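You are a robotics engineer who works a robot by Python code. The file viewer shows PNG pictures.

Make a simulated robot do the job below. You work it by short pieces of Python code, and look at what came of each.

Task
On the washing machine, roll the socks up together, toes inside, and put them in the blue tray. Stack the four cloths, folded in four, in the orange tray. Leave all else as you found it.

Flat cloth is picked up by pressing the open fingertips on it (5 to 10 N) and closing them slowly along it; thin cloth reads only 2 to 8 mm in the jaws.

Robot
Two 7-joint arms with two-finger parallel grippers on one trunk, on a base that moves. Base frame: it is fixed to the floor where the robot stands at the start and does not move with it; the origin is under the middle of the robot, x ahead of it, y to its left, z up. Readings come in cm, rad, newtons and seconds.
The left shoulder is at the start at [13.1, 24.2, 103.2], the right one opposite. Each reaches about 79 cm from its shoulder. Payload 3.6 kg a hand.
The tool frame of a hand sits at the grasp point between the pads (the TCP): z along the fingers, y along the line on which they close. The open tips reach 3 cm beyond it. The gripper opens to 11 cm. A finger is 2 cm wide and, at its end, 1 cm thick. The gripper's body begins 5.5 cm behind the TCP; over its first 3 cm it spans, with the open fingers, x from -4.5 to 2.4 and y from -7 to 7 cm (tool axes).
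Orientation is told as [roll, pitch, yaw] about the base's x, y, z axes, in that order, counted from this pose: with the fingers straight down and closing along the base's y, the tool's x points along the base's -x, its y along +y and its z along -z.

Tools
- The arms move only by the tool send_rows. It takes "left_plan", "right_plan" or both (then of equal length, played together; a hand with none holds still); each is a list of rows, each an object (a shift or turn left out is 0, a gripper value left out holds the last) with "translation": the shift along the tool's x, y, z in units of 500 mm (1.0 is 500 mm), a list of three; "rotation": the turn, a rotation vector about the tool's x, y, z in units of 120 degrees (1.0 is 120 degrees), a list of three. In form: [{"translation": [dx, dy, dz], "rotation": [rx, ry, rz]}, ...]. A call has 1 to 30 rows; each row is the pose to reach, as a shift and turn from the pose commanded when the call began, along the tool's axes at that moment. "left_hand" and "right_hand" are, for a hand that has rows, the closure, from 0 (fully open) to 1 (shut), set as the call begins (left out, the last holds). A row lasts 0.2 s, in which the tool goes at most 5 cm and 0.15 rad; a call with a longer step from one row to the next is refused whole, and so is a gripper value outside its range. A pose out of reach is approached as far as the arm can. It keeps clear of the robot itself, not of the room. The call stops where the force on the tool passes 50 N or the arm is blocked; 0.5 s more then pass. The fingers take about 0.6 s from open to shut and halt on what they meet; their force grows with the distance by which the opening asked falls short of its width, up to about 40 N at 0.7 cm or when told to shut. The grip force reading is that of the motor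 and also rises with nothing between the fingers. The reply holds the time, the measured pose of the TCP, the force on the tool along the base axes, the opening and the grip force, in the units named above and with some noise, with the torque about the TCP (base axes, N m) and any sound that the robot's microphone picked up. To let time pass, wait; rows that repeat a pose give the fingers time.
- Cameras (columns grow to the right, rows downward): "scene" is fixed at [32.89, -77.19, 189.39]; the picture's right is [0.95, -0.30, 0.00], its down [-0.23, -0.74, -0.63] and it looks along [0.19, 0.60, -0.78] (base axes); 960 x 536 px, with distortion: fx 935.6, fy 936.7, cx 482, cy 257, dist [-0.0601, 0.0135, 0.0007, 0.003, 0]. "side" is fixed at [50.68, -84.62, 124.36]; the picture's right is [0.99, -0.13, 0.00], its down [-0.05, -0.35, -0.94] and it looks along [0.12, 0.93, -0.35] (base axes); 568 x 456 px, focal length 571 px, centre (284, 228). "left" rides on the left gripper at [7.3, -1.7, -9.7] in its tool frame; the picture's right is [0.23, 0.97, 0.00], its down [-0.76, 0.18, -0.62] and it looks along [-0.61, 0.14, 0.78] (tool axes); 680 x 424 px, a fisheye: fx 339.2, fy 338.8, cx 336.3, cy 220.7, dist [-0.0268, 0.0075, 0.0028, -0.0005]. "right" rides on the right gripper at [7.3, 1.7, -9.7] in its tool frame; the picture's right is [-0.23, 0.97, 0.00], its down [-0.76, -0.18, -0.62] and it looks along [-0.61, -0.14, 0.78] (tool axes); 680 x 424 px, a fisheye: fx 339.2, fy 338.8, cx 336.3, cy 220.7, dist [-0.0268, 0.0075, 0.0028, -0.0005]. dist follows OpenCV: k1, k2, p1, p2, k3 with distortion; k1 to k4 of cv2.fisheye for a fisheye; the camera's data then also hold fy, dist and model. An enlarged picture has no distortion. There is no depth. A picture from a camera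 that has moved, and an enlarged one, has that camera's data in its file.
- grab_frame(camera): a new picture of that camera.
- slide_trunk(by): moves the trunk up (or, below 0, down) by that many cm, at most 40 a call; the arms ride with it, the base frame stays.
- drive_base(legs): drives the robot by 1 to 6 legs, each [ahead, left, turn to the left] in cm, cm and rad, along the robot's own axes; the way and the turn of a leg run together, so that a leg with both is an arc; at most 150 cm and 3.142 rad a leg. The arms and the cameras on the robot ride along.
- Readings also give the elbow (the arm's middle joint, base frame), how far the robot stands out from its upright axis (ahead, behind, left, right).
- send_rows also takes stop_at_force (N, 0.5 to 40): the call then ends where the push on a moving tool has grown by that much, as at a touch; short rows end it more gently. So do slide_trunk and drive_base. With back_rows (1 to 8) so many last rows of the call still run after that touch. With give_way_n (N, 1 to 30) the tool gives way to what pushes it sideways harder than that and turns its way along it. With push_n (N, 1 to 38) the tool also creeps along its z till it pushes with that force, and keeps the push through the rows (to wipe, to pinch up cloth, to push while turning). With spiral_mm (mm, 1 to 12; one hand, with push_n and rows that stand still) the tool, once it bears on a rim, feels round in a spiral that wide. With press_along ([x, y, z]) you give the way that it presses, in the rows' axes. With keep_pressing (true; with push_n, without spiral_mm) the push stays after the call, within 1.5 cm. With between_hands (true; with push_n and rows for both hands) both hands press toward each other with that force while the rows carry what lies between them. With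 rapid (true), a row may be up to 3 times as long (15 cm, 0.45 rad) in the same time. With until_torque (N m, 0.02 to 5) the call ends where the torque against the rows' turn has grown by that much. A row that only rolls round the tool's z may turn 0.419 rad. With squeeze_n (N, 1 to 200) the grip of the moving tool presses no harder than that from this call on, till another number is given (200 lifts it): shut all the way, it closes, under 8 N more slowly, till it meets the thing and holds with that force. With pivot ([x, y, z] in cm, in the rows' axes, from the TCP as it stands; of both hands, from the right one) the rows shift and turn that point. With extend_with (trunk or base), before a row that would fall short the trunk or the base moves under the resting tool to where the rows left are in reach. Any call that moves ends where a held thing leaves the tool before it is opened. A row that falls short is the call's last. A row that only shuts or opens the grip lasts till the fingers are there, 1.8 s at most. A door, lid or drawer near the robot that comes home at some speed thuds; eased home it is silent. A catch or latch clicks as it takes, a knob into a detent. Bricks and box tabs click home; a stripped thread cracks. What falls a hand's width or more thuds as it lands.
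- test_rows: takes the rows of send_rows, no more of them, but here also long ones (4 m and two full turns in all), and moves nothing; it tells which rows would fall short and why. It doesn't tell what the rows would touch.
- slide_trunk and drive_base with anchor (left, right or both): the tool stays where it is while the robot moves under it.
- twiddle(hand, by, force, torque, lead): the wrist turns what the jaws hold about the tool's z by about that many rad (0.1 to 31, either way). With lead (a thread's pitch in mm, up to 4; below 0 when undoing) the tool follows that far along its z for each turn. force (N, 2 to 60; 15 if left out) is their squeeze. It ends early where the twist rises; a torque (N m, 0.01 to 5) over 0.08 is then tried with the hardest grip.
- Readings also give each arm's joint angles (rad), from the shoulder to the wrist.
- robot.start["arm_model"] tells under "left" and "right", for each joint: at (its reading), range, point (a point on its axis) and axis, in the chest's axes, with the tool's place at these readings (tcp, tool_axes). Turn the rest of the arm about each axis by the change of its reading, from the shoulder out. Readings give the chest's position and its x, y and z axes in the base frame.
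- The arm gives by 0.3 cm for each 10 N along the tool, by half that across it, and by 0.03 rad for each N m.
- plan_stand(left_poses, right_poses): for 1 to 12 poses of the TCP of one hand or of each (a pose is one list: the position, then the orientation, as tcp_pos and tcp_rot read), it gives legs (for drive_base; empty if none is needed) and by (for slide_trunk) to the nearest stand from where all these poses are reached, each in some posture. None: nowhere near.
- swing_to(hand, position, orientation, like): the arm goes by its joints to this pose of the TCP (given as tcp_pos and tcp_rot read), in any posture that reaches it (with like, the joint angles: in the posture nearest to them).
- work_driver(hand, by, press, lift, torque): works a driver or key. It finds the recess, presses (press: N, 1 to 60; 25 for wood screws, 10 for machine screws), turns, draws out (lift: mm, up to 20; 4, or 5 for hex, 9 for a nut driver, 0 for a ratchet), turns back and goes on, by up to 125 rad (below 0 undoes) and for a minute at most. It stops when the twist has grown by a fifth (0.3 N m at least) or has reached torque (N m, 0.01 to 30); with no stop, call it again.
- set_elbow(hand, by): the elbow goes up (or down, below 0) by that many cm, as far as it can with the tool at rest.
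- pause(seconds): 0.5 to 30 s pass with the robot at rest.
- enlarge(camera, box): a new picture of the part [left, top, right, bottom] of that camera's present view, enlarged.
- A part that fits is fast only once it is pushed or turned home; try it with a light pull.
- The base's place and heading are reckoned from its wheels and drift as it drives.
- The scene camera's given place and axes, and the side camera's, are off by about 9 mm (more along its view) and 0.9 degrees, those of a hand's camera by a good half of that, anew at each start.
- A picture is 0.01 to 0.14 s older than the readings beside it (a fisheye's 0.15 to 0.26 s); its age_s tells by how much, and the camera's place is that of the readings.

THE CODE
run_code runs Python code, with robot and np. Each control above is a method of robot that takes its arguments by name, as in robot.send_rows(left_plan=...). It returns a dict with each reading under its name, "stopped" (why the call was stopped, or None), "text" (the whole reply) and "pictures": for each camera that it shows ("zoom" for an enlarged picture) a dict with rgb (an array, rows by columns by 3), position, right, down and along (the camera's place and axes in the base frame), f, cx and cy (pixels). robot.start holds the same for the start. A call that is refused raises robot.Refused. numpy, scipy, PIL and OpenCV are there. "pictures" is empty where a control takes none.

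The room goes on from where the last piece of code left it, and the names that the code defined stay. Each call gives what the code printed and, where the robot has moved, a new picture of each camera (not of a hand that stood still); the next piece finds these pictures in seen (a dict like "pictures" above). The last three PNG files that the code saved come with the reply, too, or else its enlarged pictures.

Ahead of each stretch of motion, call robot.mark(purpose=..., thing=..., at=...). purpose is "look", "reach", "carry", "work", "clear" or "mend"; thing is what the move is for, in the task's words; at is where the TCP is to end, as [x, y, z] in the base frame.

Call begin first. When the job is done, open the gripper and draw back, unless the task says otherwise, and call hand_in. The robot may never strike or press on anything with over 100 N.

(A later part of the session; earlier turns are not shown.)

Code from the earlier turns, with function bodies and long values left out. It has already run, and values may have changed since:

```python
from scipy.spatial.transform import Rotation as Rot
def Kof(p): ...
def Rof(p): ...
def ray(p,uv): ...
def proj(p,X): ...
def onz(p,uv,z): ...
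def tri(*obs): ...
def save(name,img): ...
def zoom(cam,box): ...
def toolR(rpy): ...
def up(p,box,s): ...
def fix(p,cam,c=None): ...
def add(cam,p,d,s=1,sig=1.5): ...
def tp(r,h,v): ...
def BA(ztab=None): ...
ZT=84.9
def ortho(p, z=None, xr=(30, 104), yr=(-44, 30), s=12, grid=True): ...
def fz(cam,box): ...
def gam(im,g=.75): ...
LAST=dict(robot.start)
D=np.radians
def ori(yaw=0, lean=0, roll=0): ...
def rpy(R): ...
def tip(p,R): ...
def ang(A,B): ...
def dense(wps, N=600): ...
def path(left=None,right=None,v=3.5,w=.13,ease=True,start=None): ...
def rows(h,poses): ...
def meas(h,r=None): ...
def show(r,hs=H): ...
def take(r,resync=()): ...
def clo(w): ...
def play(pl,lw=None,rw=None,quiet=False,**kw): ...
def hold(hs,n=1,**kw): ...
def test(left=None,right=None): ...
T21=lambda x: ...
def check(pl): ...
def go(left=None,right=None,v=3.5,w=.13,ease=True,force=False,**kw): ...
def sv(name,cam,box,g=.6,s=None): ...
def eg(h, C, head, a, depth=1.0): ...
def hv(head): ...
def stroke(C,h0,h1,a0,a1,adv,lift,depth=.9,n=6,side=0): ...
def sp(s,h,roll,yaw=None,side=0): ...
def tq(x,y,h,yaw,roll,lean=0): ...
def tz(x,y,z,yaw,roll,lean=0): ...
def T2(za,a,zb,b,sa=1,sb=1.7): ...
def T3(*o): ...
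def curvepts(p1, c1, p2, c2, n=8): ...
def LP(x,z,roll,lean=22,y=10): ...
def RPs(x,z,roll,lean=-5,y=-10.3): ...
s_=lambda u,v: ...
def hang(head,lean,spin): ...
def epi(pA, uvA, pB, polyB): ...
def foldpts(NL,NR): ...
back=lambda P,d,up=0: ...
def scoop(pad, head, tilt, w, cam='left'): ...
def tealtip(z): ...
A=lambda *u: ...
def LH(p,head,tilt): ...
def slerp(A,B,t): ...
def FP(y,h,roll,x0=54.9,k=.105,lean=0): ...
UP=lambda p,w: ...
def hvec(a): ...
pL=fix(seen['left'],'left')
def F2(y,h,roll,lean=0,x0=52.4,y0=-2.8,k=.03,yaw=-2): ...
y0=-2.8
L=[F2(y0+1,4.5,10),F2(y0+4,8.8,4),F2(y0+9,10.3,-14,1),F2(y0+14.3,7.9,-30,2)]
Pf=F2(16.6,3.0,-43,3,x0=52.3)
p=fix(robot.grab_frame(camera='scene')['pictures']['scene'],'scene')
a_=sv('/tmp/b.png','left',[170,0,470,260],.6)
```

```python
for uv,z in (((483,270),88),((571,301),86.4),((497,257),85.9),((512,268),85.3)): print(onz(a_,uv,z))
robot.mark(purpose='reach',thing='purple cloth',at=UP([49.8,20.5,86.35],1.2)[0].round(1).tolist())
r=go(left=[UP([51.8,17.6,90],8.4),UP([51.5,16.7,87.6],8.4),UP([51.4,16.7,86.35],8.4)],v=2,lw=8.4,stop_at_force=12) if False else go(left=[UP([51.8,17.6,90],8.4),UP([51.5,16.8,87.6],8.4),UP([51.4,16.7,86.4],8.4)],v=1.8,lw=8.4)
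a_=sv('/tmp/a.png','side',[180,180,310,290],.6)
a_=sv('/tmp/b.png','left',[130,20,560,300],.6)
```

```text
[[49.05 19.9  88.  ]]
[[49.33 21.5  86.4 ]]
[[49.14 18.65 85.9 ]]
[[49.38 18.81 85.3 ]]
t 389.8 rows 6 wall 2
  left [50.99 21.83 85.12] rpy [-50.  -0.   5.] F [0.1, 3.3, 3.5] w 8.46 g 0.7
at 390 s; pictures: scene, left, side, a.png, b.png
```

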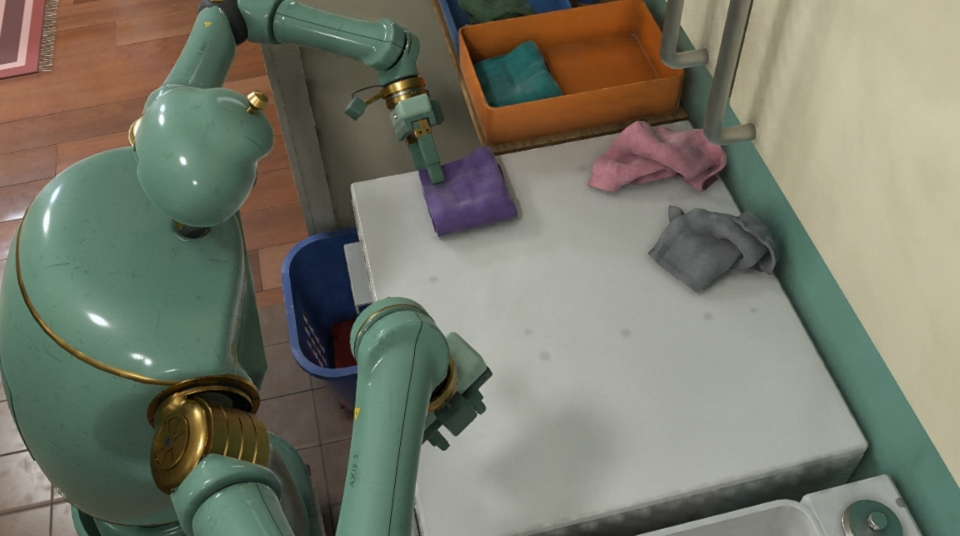

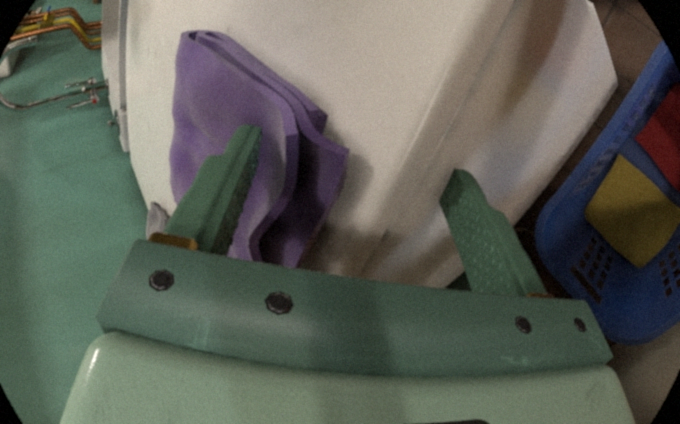

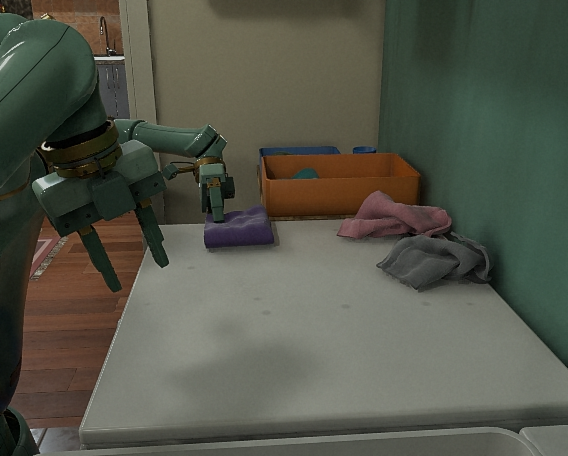

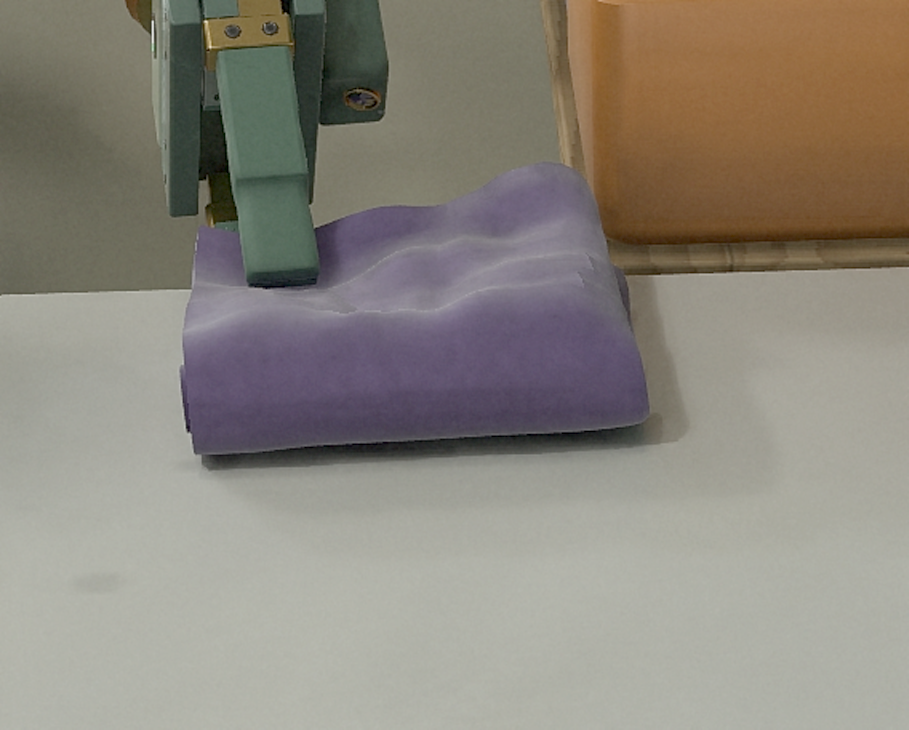

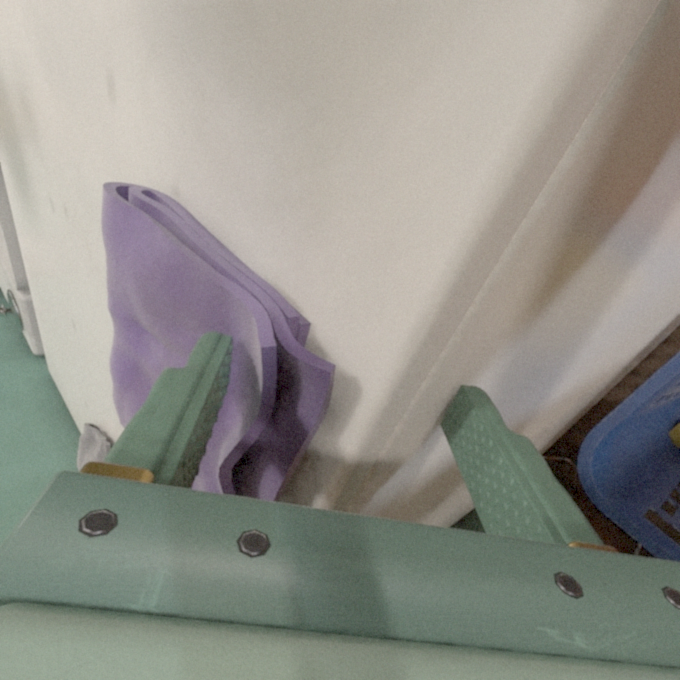

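```python
r=go(left=[UP([49.6,20.6,86.3],8.4)],v=1.4)
p=fix(robot.grab_frame(camera='scene')['pictures']['scene'],'scene')
save('/tmp/c.png',gam(ortho(p,z=86.5,xr=(42,68),yr=(-2,28),s=28),.6))
a_=sv('/tmp/b.png','left',[130,20,560,300],.6)
```

```text
t 391.2 rows 5 wall 5
  left [49.21 25.56 84.97] rpy [-50.  -0.   5.] F [0.1, -1.1, 1.8] w 8.46 g 1.0
at 391 s; pictures: scene, left, side, c.png, b.png
```

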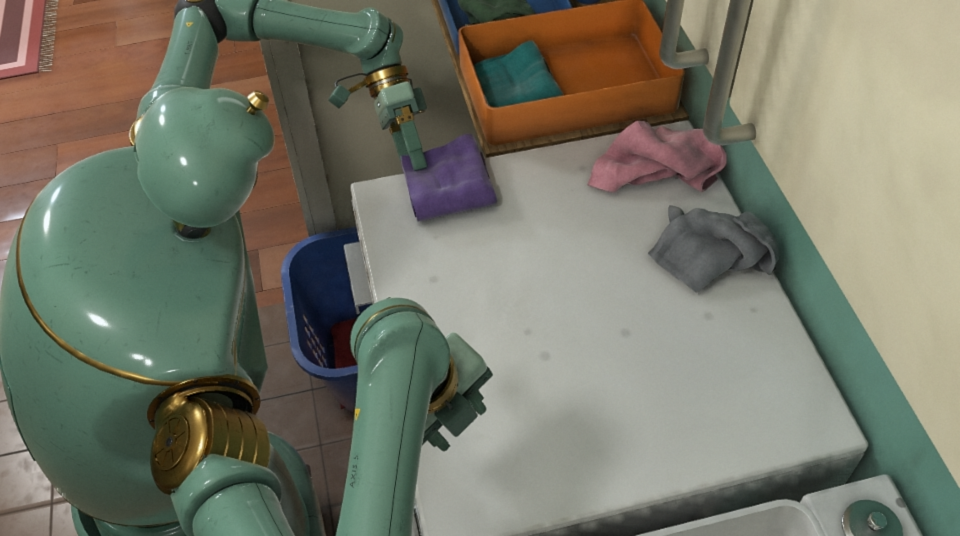

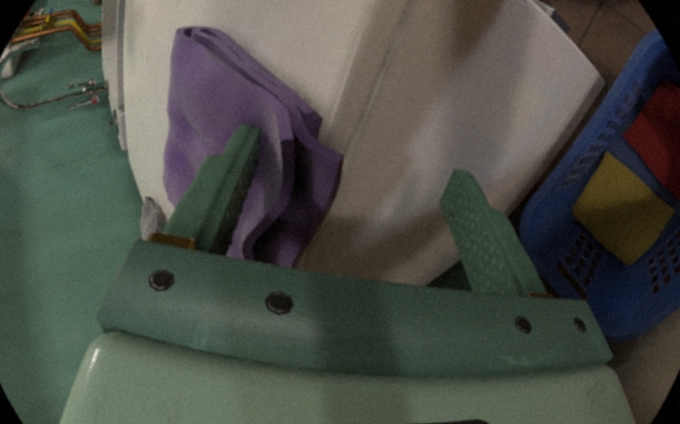

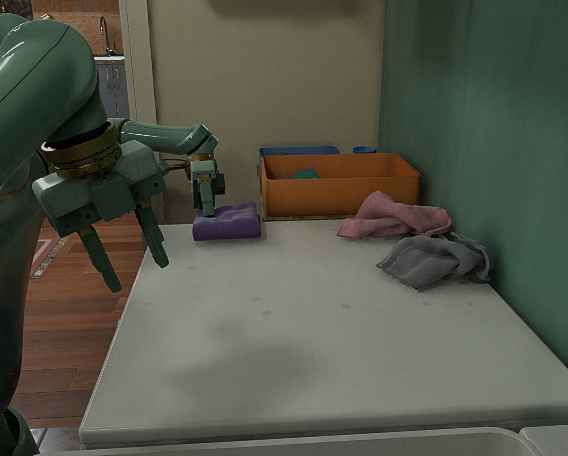

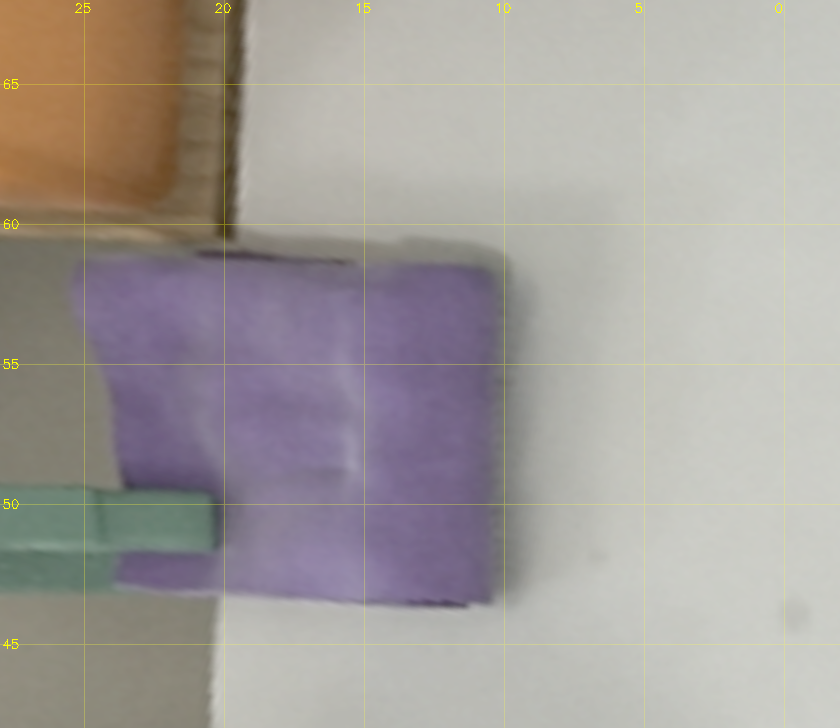

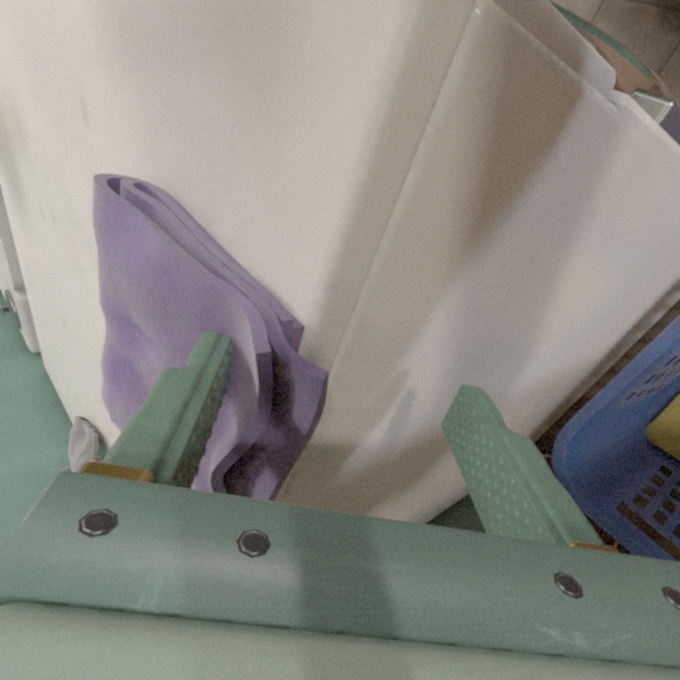

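```python
print('low corner',onz(a_,(304,326),85.6),onz(a_,(297,352),85.0))
print('third',onz(a_,(327,373),85.8),'top',onz(a_,(270,352),87.8))
print('bevel in',onz(a_,(400,55),84.9),onz(a_,(335,260),84.9))
for z in (84.9,84.3,83.8): print('bevel out',z,onz(a_,(470,30),z),onz(a_,(345,340),z))
print(a_['position'])
pp=proj(a_,np.array([[49.6,20.6,86.3],[48.6,20.6,86.3]])); print(pp)
b_=sv('/tmp/b.png','left',[230,70,380,230],.55,1.4)
def UPr(p,w,roll,yaw=5,lean=0):
    R=ori(yaw,lean,roll); n=-R[:,1] if R[2,1]<0 else R[:,1]
    return tip(np.array(p,float)-n*w/2,R)
print(UPr([50,20,86],4,-50)[0],UP([50,20,86],4)[0])
print(check(path([UPr([49.6,21.1,86.2],8.4,-68)])))
```

```text
low corner [[46.91 23.18 85.6 ]] [[48.28 22.53 85.  ]]
third [[47.43 24.78 85.8 ]] top [[46.56 24.66 87.8 ]]
bevel in [[41.   23.11 84.9 ]] [[45.12 22.95 84.9 ]]
bevel out 84.9 [[40.49 24.59 84.9 ]] [[46.82 24.24 84.9 ]]
bevel out 84.3 [[40.38 24.11 84.3 ]] [[47.19 23.73 84.3 ]]
bevel out 83.8 [[40.29 23.7  83.8 ]] [[47.5  23.31 83.8 ]]
[41.93 30.96 92.81]
[[229.3  358.97]
 [232.63 333.88]]
[49.69 23.57 86.4 ] [49.69 23.57 86.4 ]
None
at 391 s; pictures: scene, side, b.png
```

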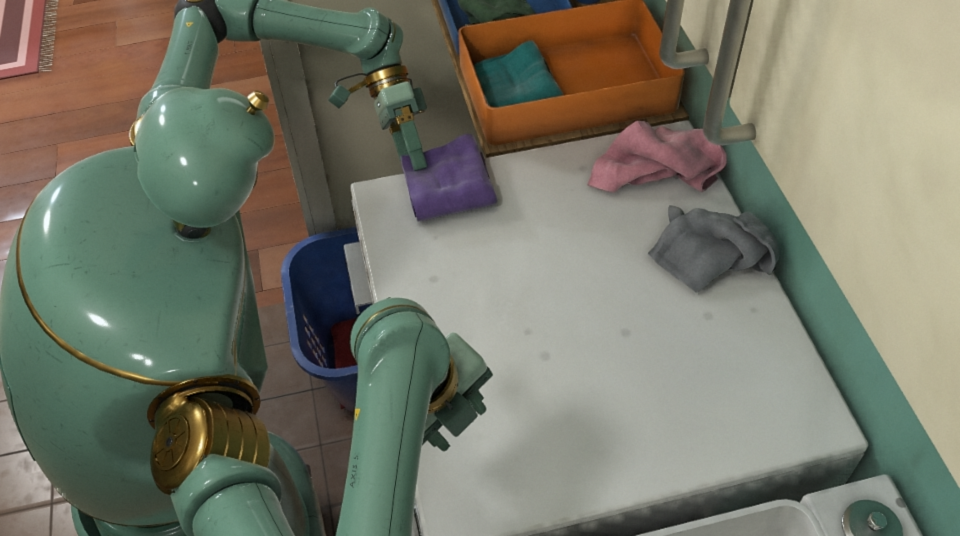

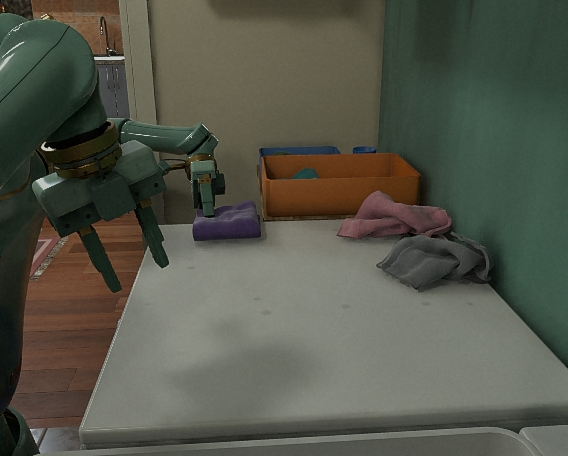

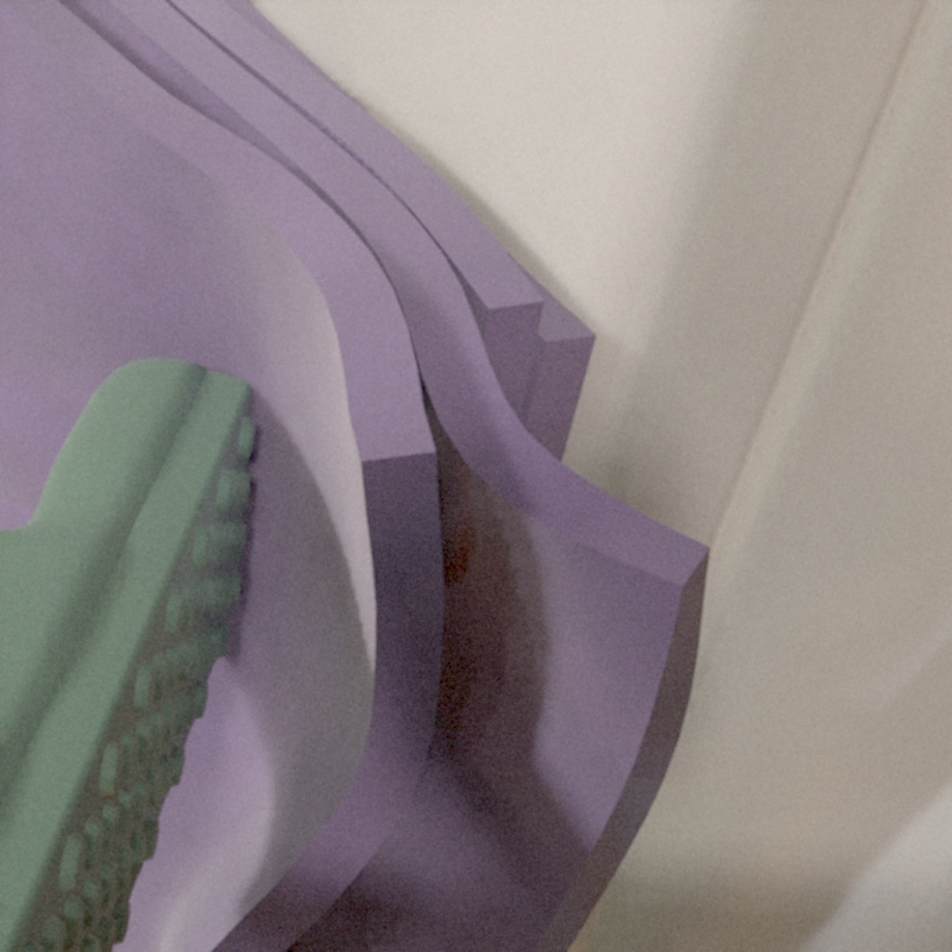

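```python
def seq(P0,P1,n): return [(P0[0]+(P1[0]-P0[0])*t,slerp(P0[1],P1[1],t)) for t in np.linspace(0,1,n+1)[1:]]
r=play({'left':[UPr([49.6,20.9,86.3],5.6,-56)]},lw=5.6,squeeze_n=22)
r=play({'left':[UPr([49.6,21.0,86.3],3.2,-61)]},lw=3.2,squeeze_n=22)
r=play({'left':[UPr([49.6,21.05,86.35],1.2,-63)]*4},lw=0,squeeze_n=22)
b_=sv('/tmp/b.png','left',[250,50,450,250],.55,1.4)
```

```text
t 392.4 rows 1 wall 3
  left [49.35 24.99 85.65] rpy [-56.   0.   5.] F [-0.3, -0.9, 1.0] w 6.01 g 0.6
t 393.3 rows 1 wall 3
  left [49.37 24.46 86.3 ] rpy [-61.  -0.   5.] F [0.5, -0.5, 0.0] w 4.15 g 0.2
t 395.1 rows 4 wall 6
  left [49.43 24.45 87.25] rpy [-62.  -0.   5.] F [-1.0, 10.4, 2.5] w 1.08 g 12.8
at 395 s; pictures: scene, left, side, b.png
```

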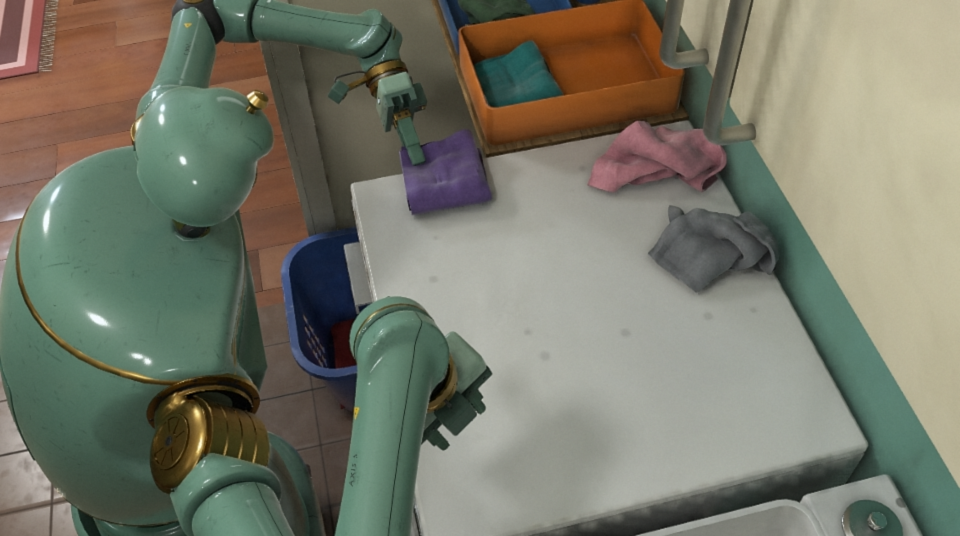

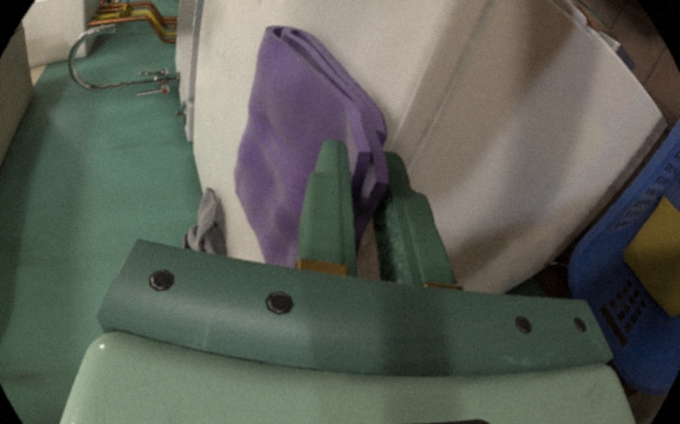

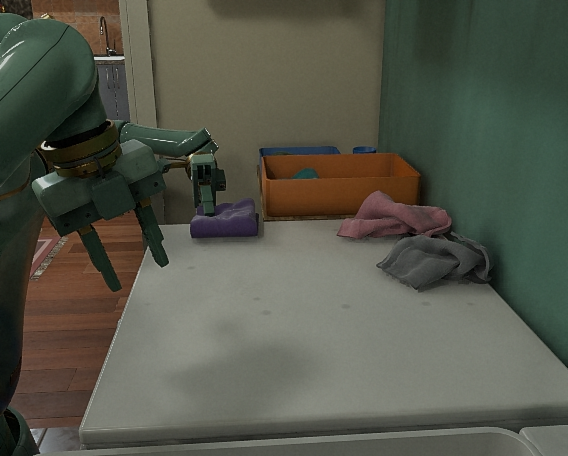

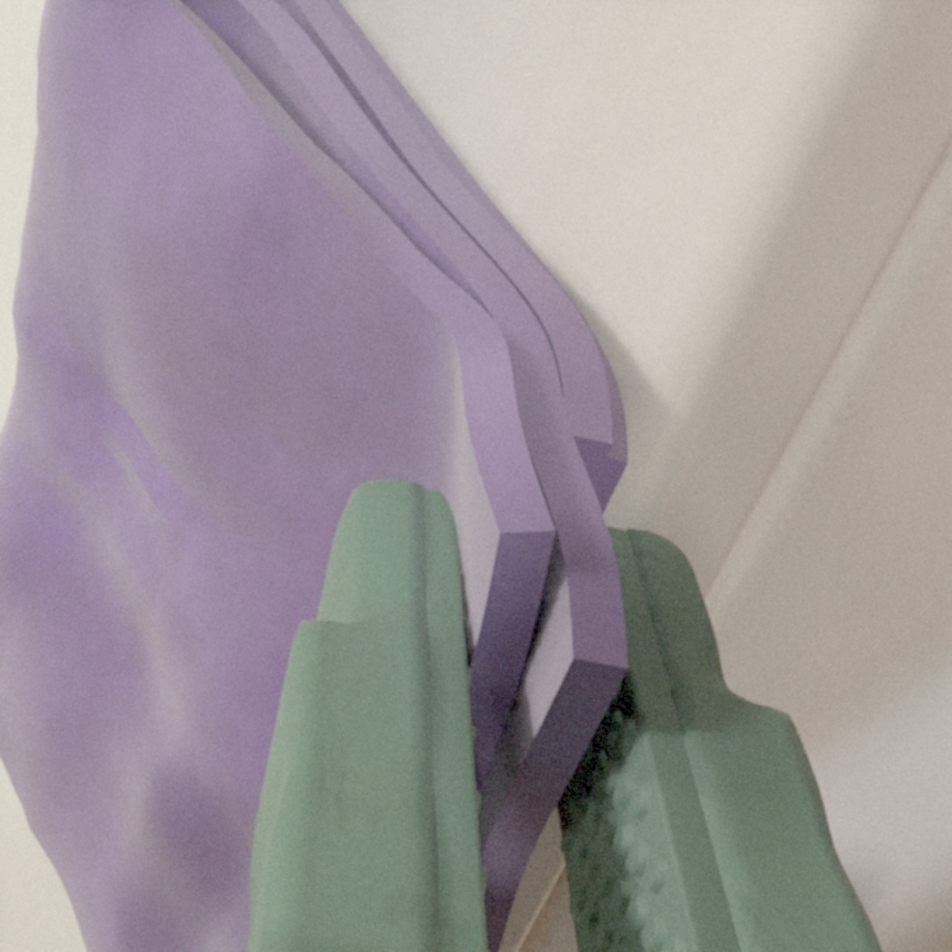

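```python
robot.mark(purpose='carry',thing='purple cloth',at=[73.5,28,92])
r=go(left=[tip([49.6,21.8,87.2],ori(5,0,-60)),tip([49.8,21.0,90.3],ori(5,0,-46))],v=1.3,w=.09)
b_=sv('/tmp/b.png','left',[250,30,470,250],.55,1.4)
a_=sv('/tmp/a.png','side',[170,160,300,270],.6)
```

```text
t 396.7 rows 6 wall 6
  left [49.68 23.23 92.39] rpy [-46.   0.   5.] F [-0.3, -0.2, -0.4] w 0.96 g 20.4
at 397 s; pictures: scene, left, side, b.png, a.png
```

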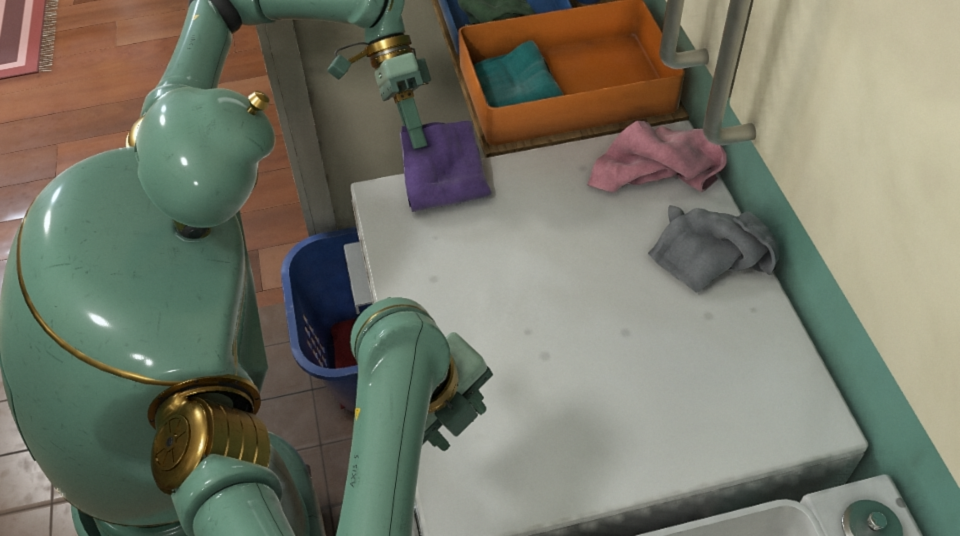

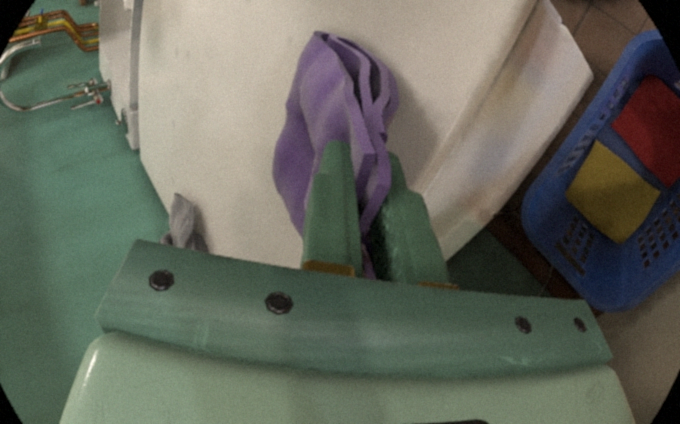

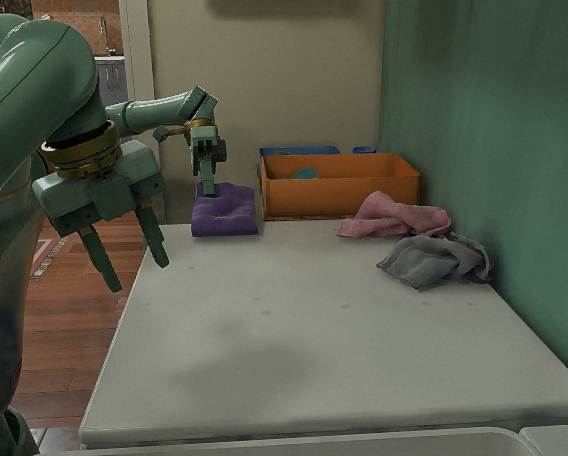

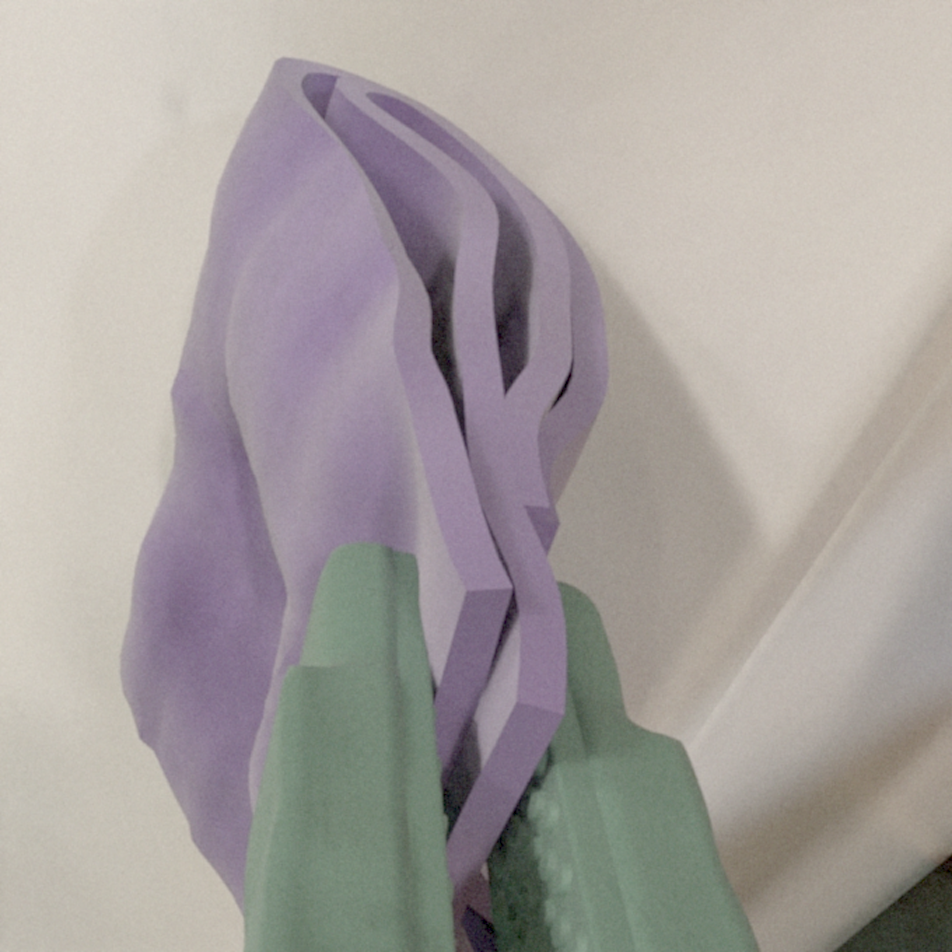

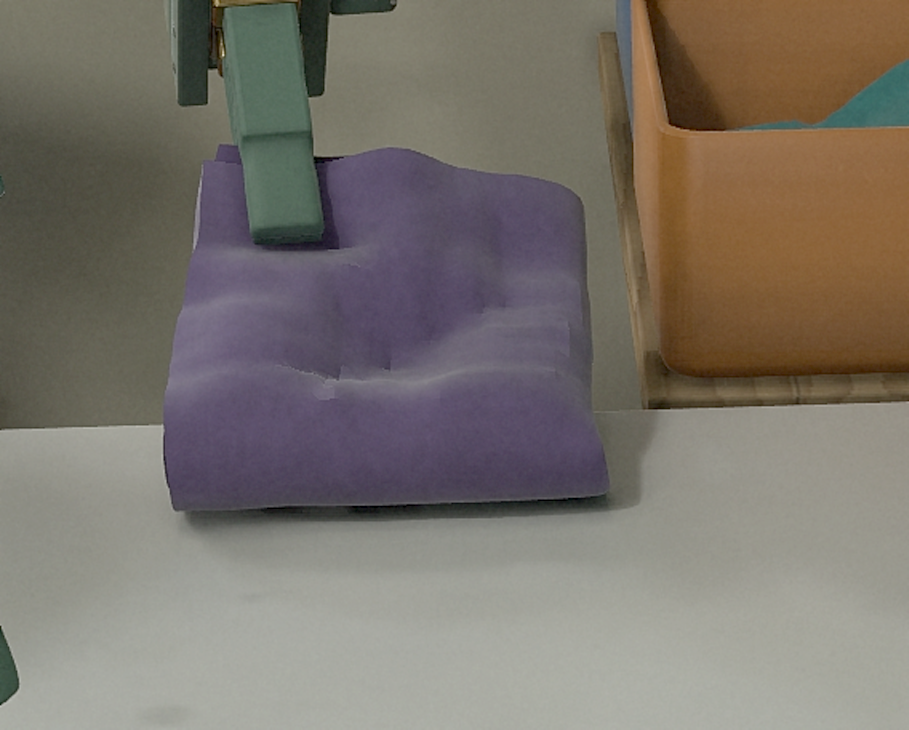

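```python
def OL(yaw,fl=0,fy=0):
    # yaw about the fingers, then base-frame lean: fl toward +x, fy toward +y
    return Rot.from_euler('y',-D(fl)).as_matrix()@Rot.from_euler('x',D(fy)).as_matrix()@ori(yaw,0,0)
L=[tip([50.5,18,96],ori(3,3,-25)),tip([52,16.5,101.5],OL(-25,4,-10)),tip([56,17.5,105],OL(-75,6,-2)),tip([62,23,106.3],OL(-130,9,0)),tip([68,31.5,106],OL(-172,11,4)),tip([70,35.5,104.6],OL(-180,11,8))]
pl=path(L,v=2.6,w=.14); print(len(pl['left']),check(pl))
L2=[tip([71,37.4,102],OL(-180,10,12)),tip([72,37.7,98.8],OL(-180,7,20)),tip([73,34.5,96],OL(-180,5,27)),tip([73.3,31.7,93],OL(-180,4,28)),tip([73.5,30.7,90.8],OL(-180,4,28))]
print(check(path(L+L2,v=2.6,w=.14)))
```

```text
29 left hand would fall short: row 9, 10, 11, 12, 13, 14, 15, 16, 17, 18, 19, 20, 27, 28, 29 (row 9: joint 5 at its end (1 is at the shoulder); short by 0.8 cm and 0.14 rad; another posture of the arm reaches the last pose; with extend_with the robot looks for a place from which the rows are in reach)
left hand would fall short: row 8, 9, 10, 11, 12, 13, 14, 15, 16, 23, 24, 25, 26, 27, 28, 29, 30 (row 8: joint 5 at its end (1 is at the shoulder); short by 0.8 cm and 0.122 rad; another posture of the arm reaches the last pose; with extend_with the robot looks for a place from which the rows are in reach)
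at 397 s; pictures: scene, side
```

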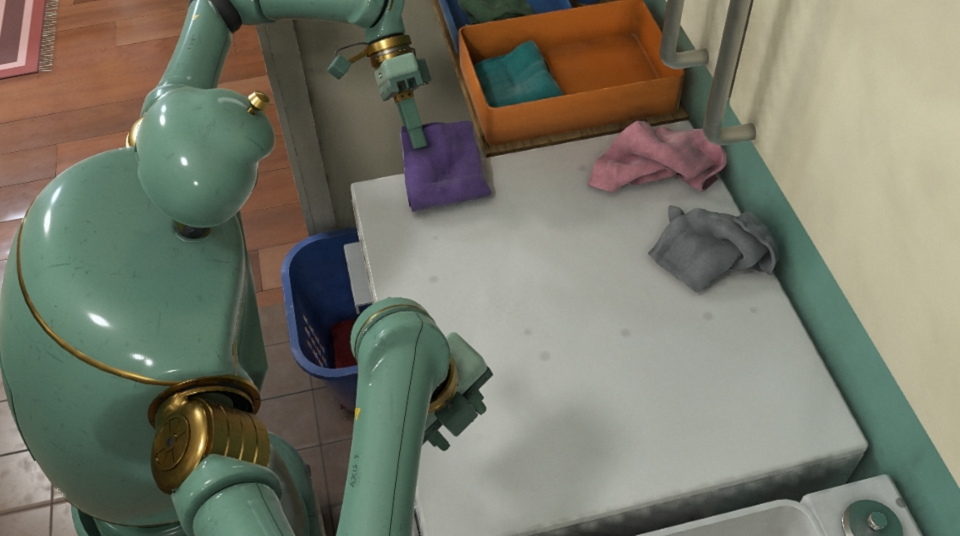

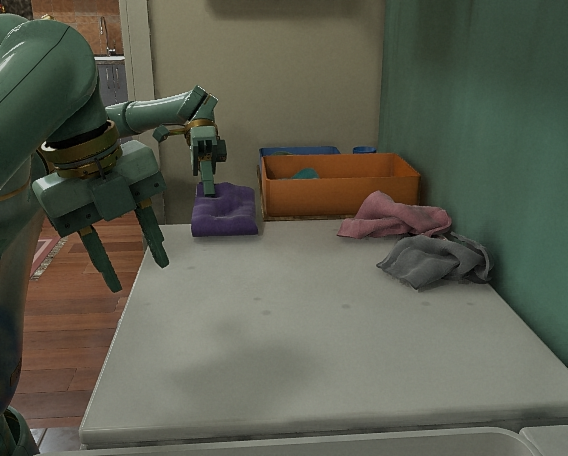

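```python
print([k for k in LAST.keys()])
print({k:np.round(v,2) for k,v in LAST.items() if 'joint' in k or 'elbow' in k or 'chest' in k and not isinstance(v,(dict,str))})
am=robot.start['arm_model']['left']
print(am if not isinstance(am,dict) else {k:(v if k!='joints' else [(j['at'],j['range']) for j in v]) for k,v in am.items()})
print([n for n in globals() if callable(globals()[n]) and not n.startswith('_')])
```

```text
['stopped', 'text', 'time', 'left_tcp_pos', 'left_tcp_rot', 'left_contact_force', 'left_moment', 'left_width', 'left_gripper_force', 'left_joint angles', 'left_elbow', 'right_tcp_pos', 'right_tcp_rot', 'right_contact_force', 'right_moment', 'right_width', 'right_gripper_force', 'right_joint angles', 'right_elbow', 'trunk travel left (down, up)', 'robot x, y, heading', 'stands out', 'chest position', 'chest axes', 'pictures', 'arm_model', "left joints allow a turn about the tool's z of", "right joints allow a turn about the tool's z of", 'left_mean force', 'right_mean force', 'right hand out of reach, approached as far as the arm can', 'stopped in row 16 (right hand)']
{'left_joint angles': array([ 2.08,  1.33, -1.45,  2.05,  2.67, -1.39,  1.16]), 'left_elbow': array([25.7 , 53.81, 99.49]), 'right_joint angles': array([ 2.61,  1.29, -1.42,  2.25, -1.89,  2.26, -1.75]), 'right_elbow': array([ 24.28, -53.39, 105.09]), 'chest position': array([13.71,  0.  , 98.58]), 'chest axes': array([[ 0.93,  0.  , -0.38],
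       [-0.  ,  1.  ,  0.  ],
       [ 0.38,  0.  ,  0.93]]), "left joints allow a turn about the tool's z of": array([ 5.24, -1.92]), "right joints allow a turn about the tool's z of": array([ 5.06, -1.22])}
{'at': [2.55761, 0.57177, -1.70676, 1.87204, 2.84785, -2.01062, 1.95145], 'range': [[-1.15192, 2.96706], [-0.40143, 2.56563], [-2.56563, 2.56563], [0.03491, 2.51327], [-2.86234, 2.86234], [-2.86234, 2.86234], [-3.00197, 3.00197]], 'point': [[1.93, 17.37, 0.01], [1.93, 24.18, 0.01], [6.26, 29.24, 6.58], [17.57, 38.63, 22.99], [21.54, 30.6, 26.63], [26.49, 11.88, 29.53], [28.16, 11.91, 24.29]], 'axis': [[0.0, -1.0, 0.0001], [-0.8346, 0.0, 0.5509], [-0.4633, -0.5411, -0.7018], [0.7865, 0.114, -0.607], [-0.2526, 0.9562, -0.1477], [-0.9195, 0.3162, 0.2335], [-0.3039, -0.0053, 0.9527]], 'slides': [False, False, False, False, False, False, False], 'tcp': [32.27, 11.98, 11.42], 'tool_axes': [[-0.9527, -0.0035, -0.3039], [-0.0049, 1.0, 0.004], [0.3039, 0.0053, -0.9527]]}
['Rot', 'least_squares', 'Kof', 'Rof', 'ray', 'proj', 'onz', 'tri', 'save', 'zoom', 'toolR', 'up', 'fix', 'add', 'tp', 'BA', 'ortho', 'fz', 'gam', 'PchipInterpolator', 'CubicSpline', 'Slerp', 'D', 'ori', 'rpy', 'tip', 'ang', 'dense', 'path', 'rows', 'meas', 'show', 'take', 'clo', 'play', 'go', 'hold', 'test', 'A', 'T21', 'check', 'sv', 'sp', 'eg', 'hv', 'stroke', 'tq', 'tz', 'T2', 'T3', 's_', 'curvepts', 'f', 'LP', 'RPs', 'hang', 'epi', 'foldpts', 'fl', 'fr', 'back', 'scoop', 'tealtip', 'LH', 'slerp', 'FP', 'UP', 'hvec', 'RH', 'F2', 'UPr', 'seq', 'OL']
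at 397 s; pictures: none, as the robot has not moved
```

```python
print(LAST['trunk travel left (down, up)'],LAST['stands out'])
for fy in (8,4,0,-5):
    L=[tip([50.5,18,96],ori(5,6,-27)),tip([52.5,17,102],OL(20,14,-17)),tip([59,20.5,105.3],OL(48,19,-10)),tip([68,27.5,105.6],OL(78,20,fy/2-3)),tip([72.5,30.6,103.8],OL(90,20,fy))]
    L2=[tip([73.6,30.8,101.5],OL(90,20,fy)),tip([73.6,30.8,98.8],OL(90,23,fy)),tip([70.6,30.8,96],OL(90,28,fy)),tip([68,30.8,93],OL(90,26,fy)),tip([67,30.8,90.8],OL(90,20,fy))]
    print(fy,check(path(L+L2,v=2.6,w=.14)))
```

```text
[-10.0, 66.3] [54.0, 27.0, 60.0, 60.0]
8 None
4 None
0 None
-5 None
at 397 s; pictures: scene, side
```

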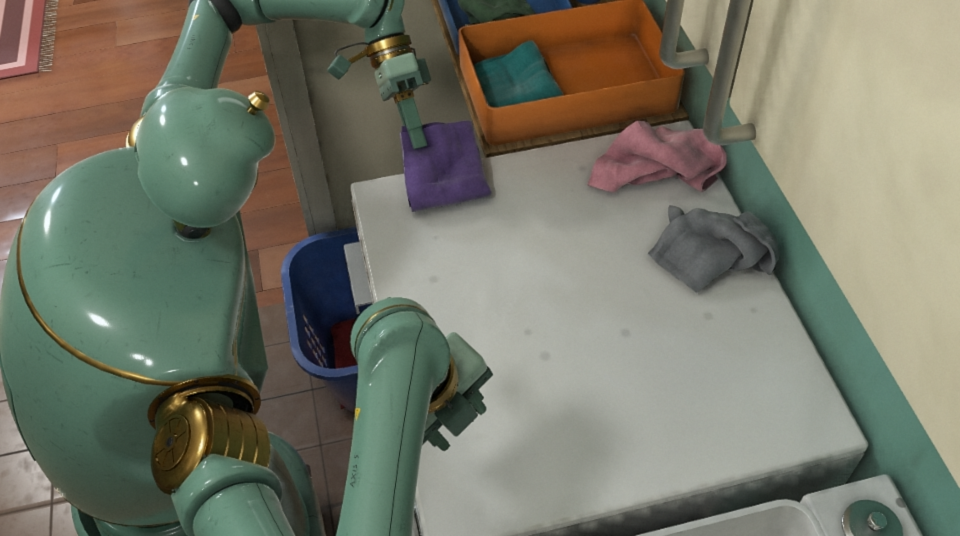

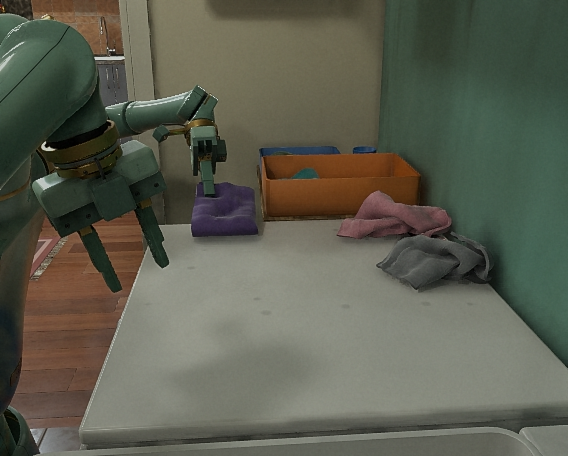

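```python
fy=8
L=[tip([50.5,18,96],ori(5,6,-27)),tip([52,16.5,102],OL(18,14,-17)),tip([58.5,19.5,105.6],OL(48,19,-8)),tip([68,27.5,105.8],OL(78,20,3)),tip([72.5,30.6,103.8],OL(90,20,fy))]
robot.mark(purpose='carry',thing='purple cloth',at=tip([67,30.8,90.8],OL(90,20,fy))[0].round(1).tolist())
r=go(left=L,v=2.6,w=.13)
a_=sv('/tmp/a.png','side',[240,90,380,220],.6)
b_=sv('/tmp/b.png','left',[170,0,570,300],.55,1.4)
c_=sv('/tmp/c.png','scene',[440,0,660,150],.6)
```

```text
t 401.2 rows 18 wall 18
  left [ 71.61  30.26 106.48] rpy [-20.  -8.  93.] F [0.0, 0.2, -0.2] w 0.96 g 21.0
at 402 s; pictures: scene, left, side, a.png, b.png, c.png
```

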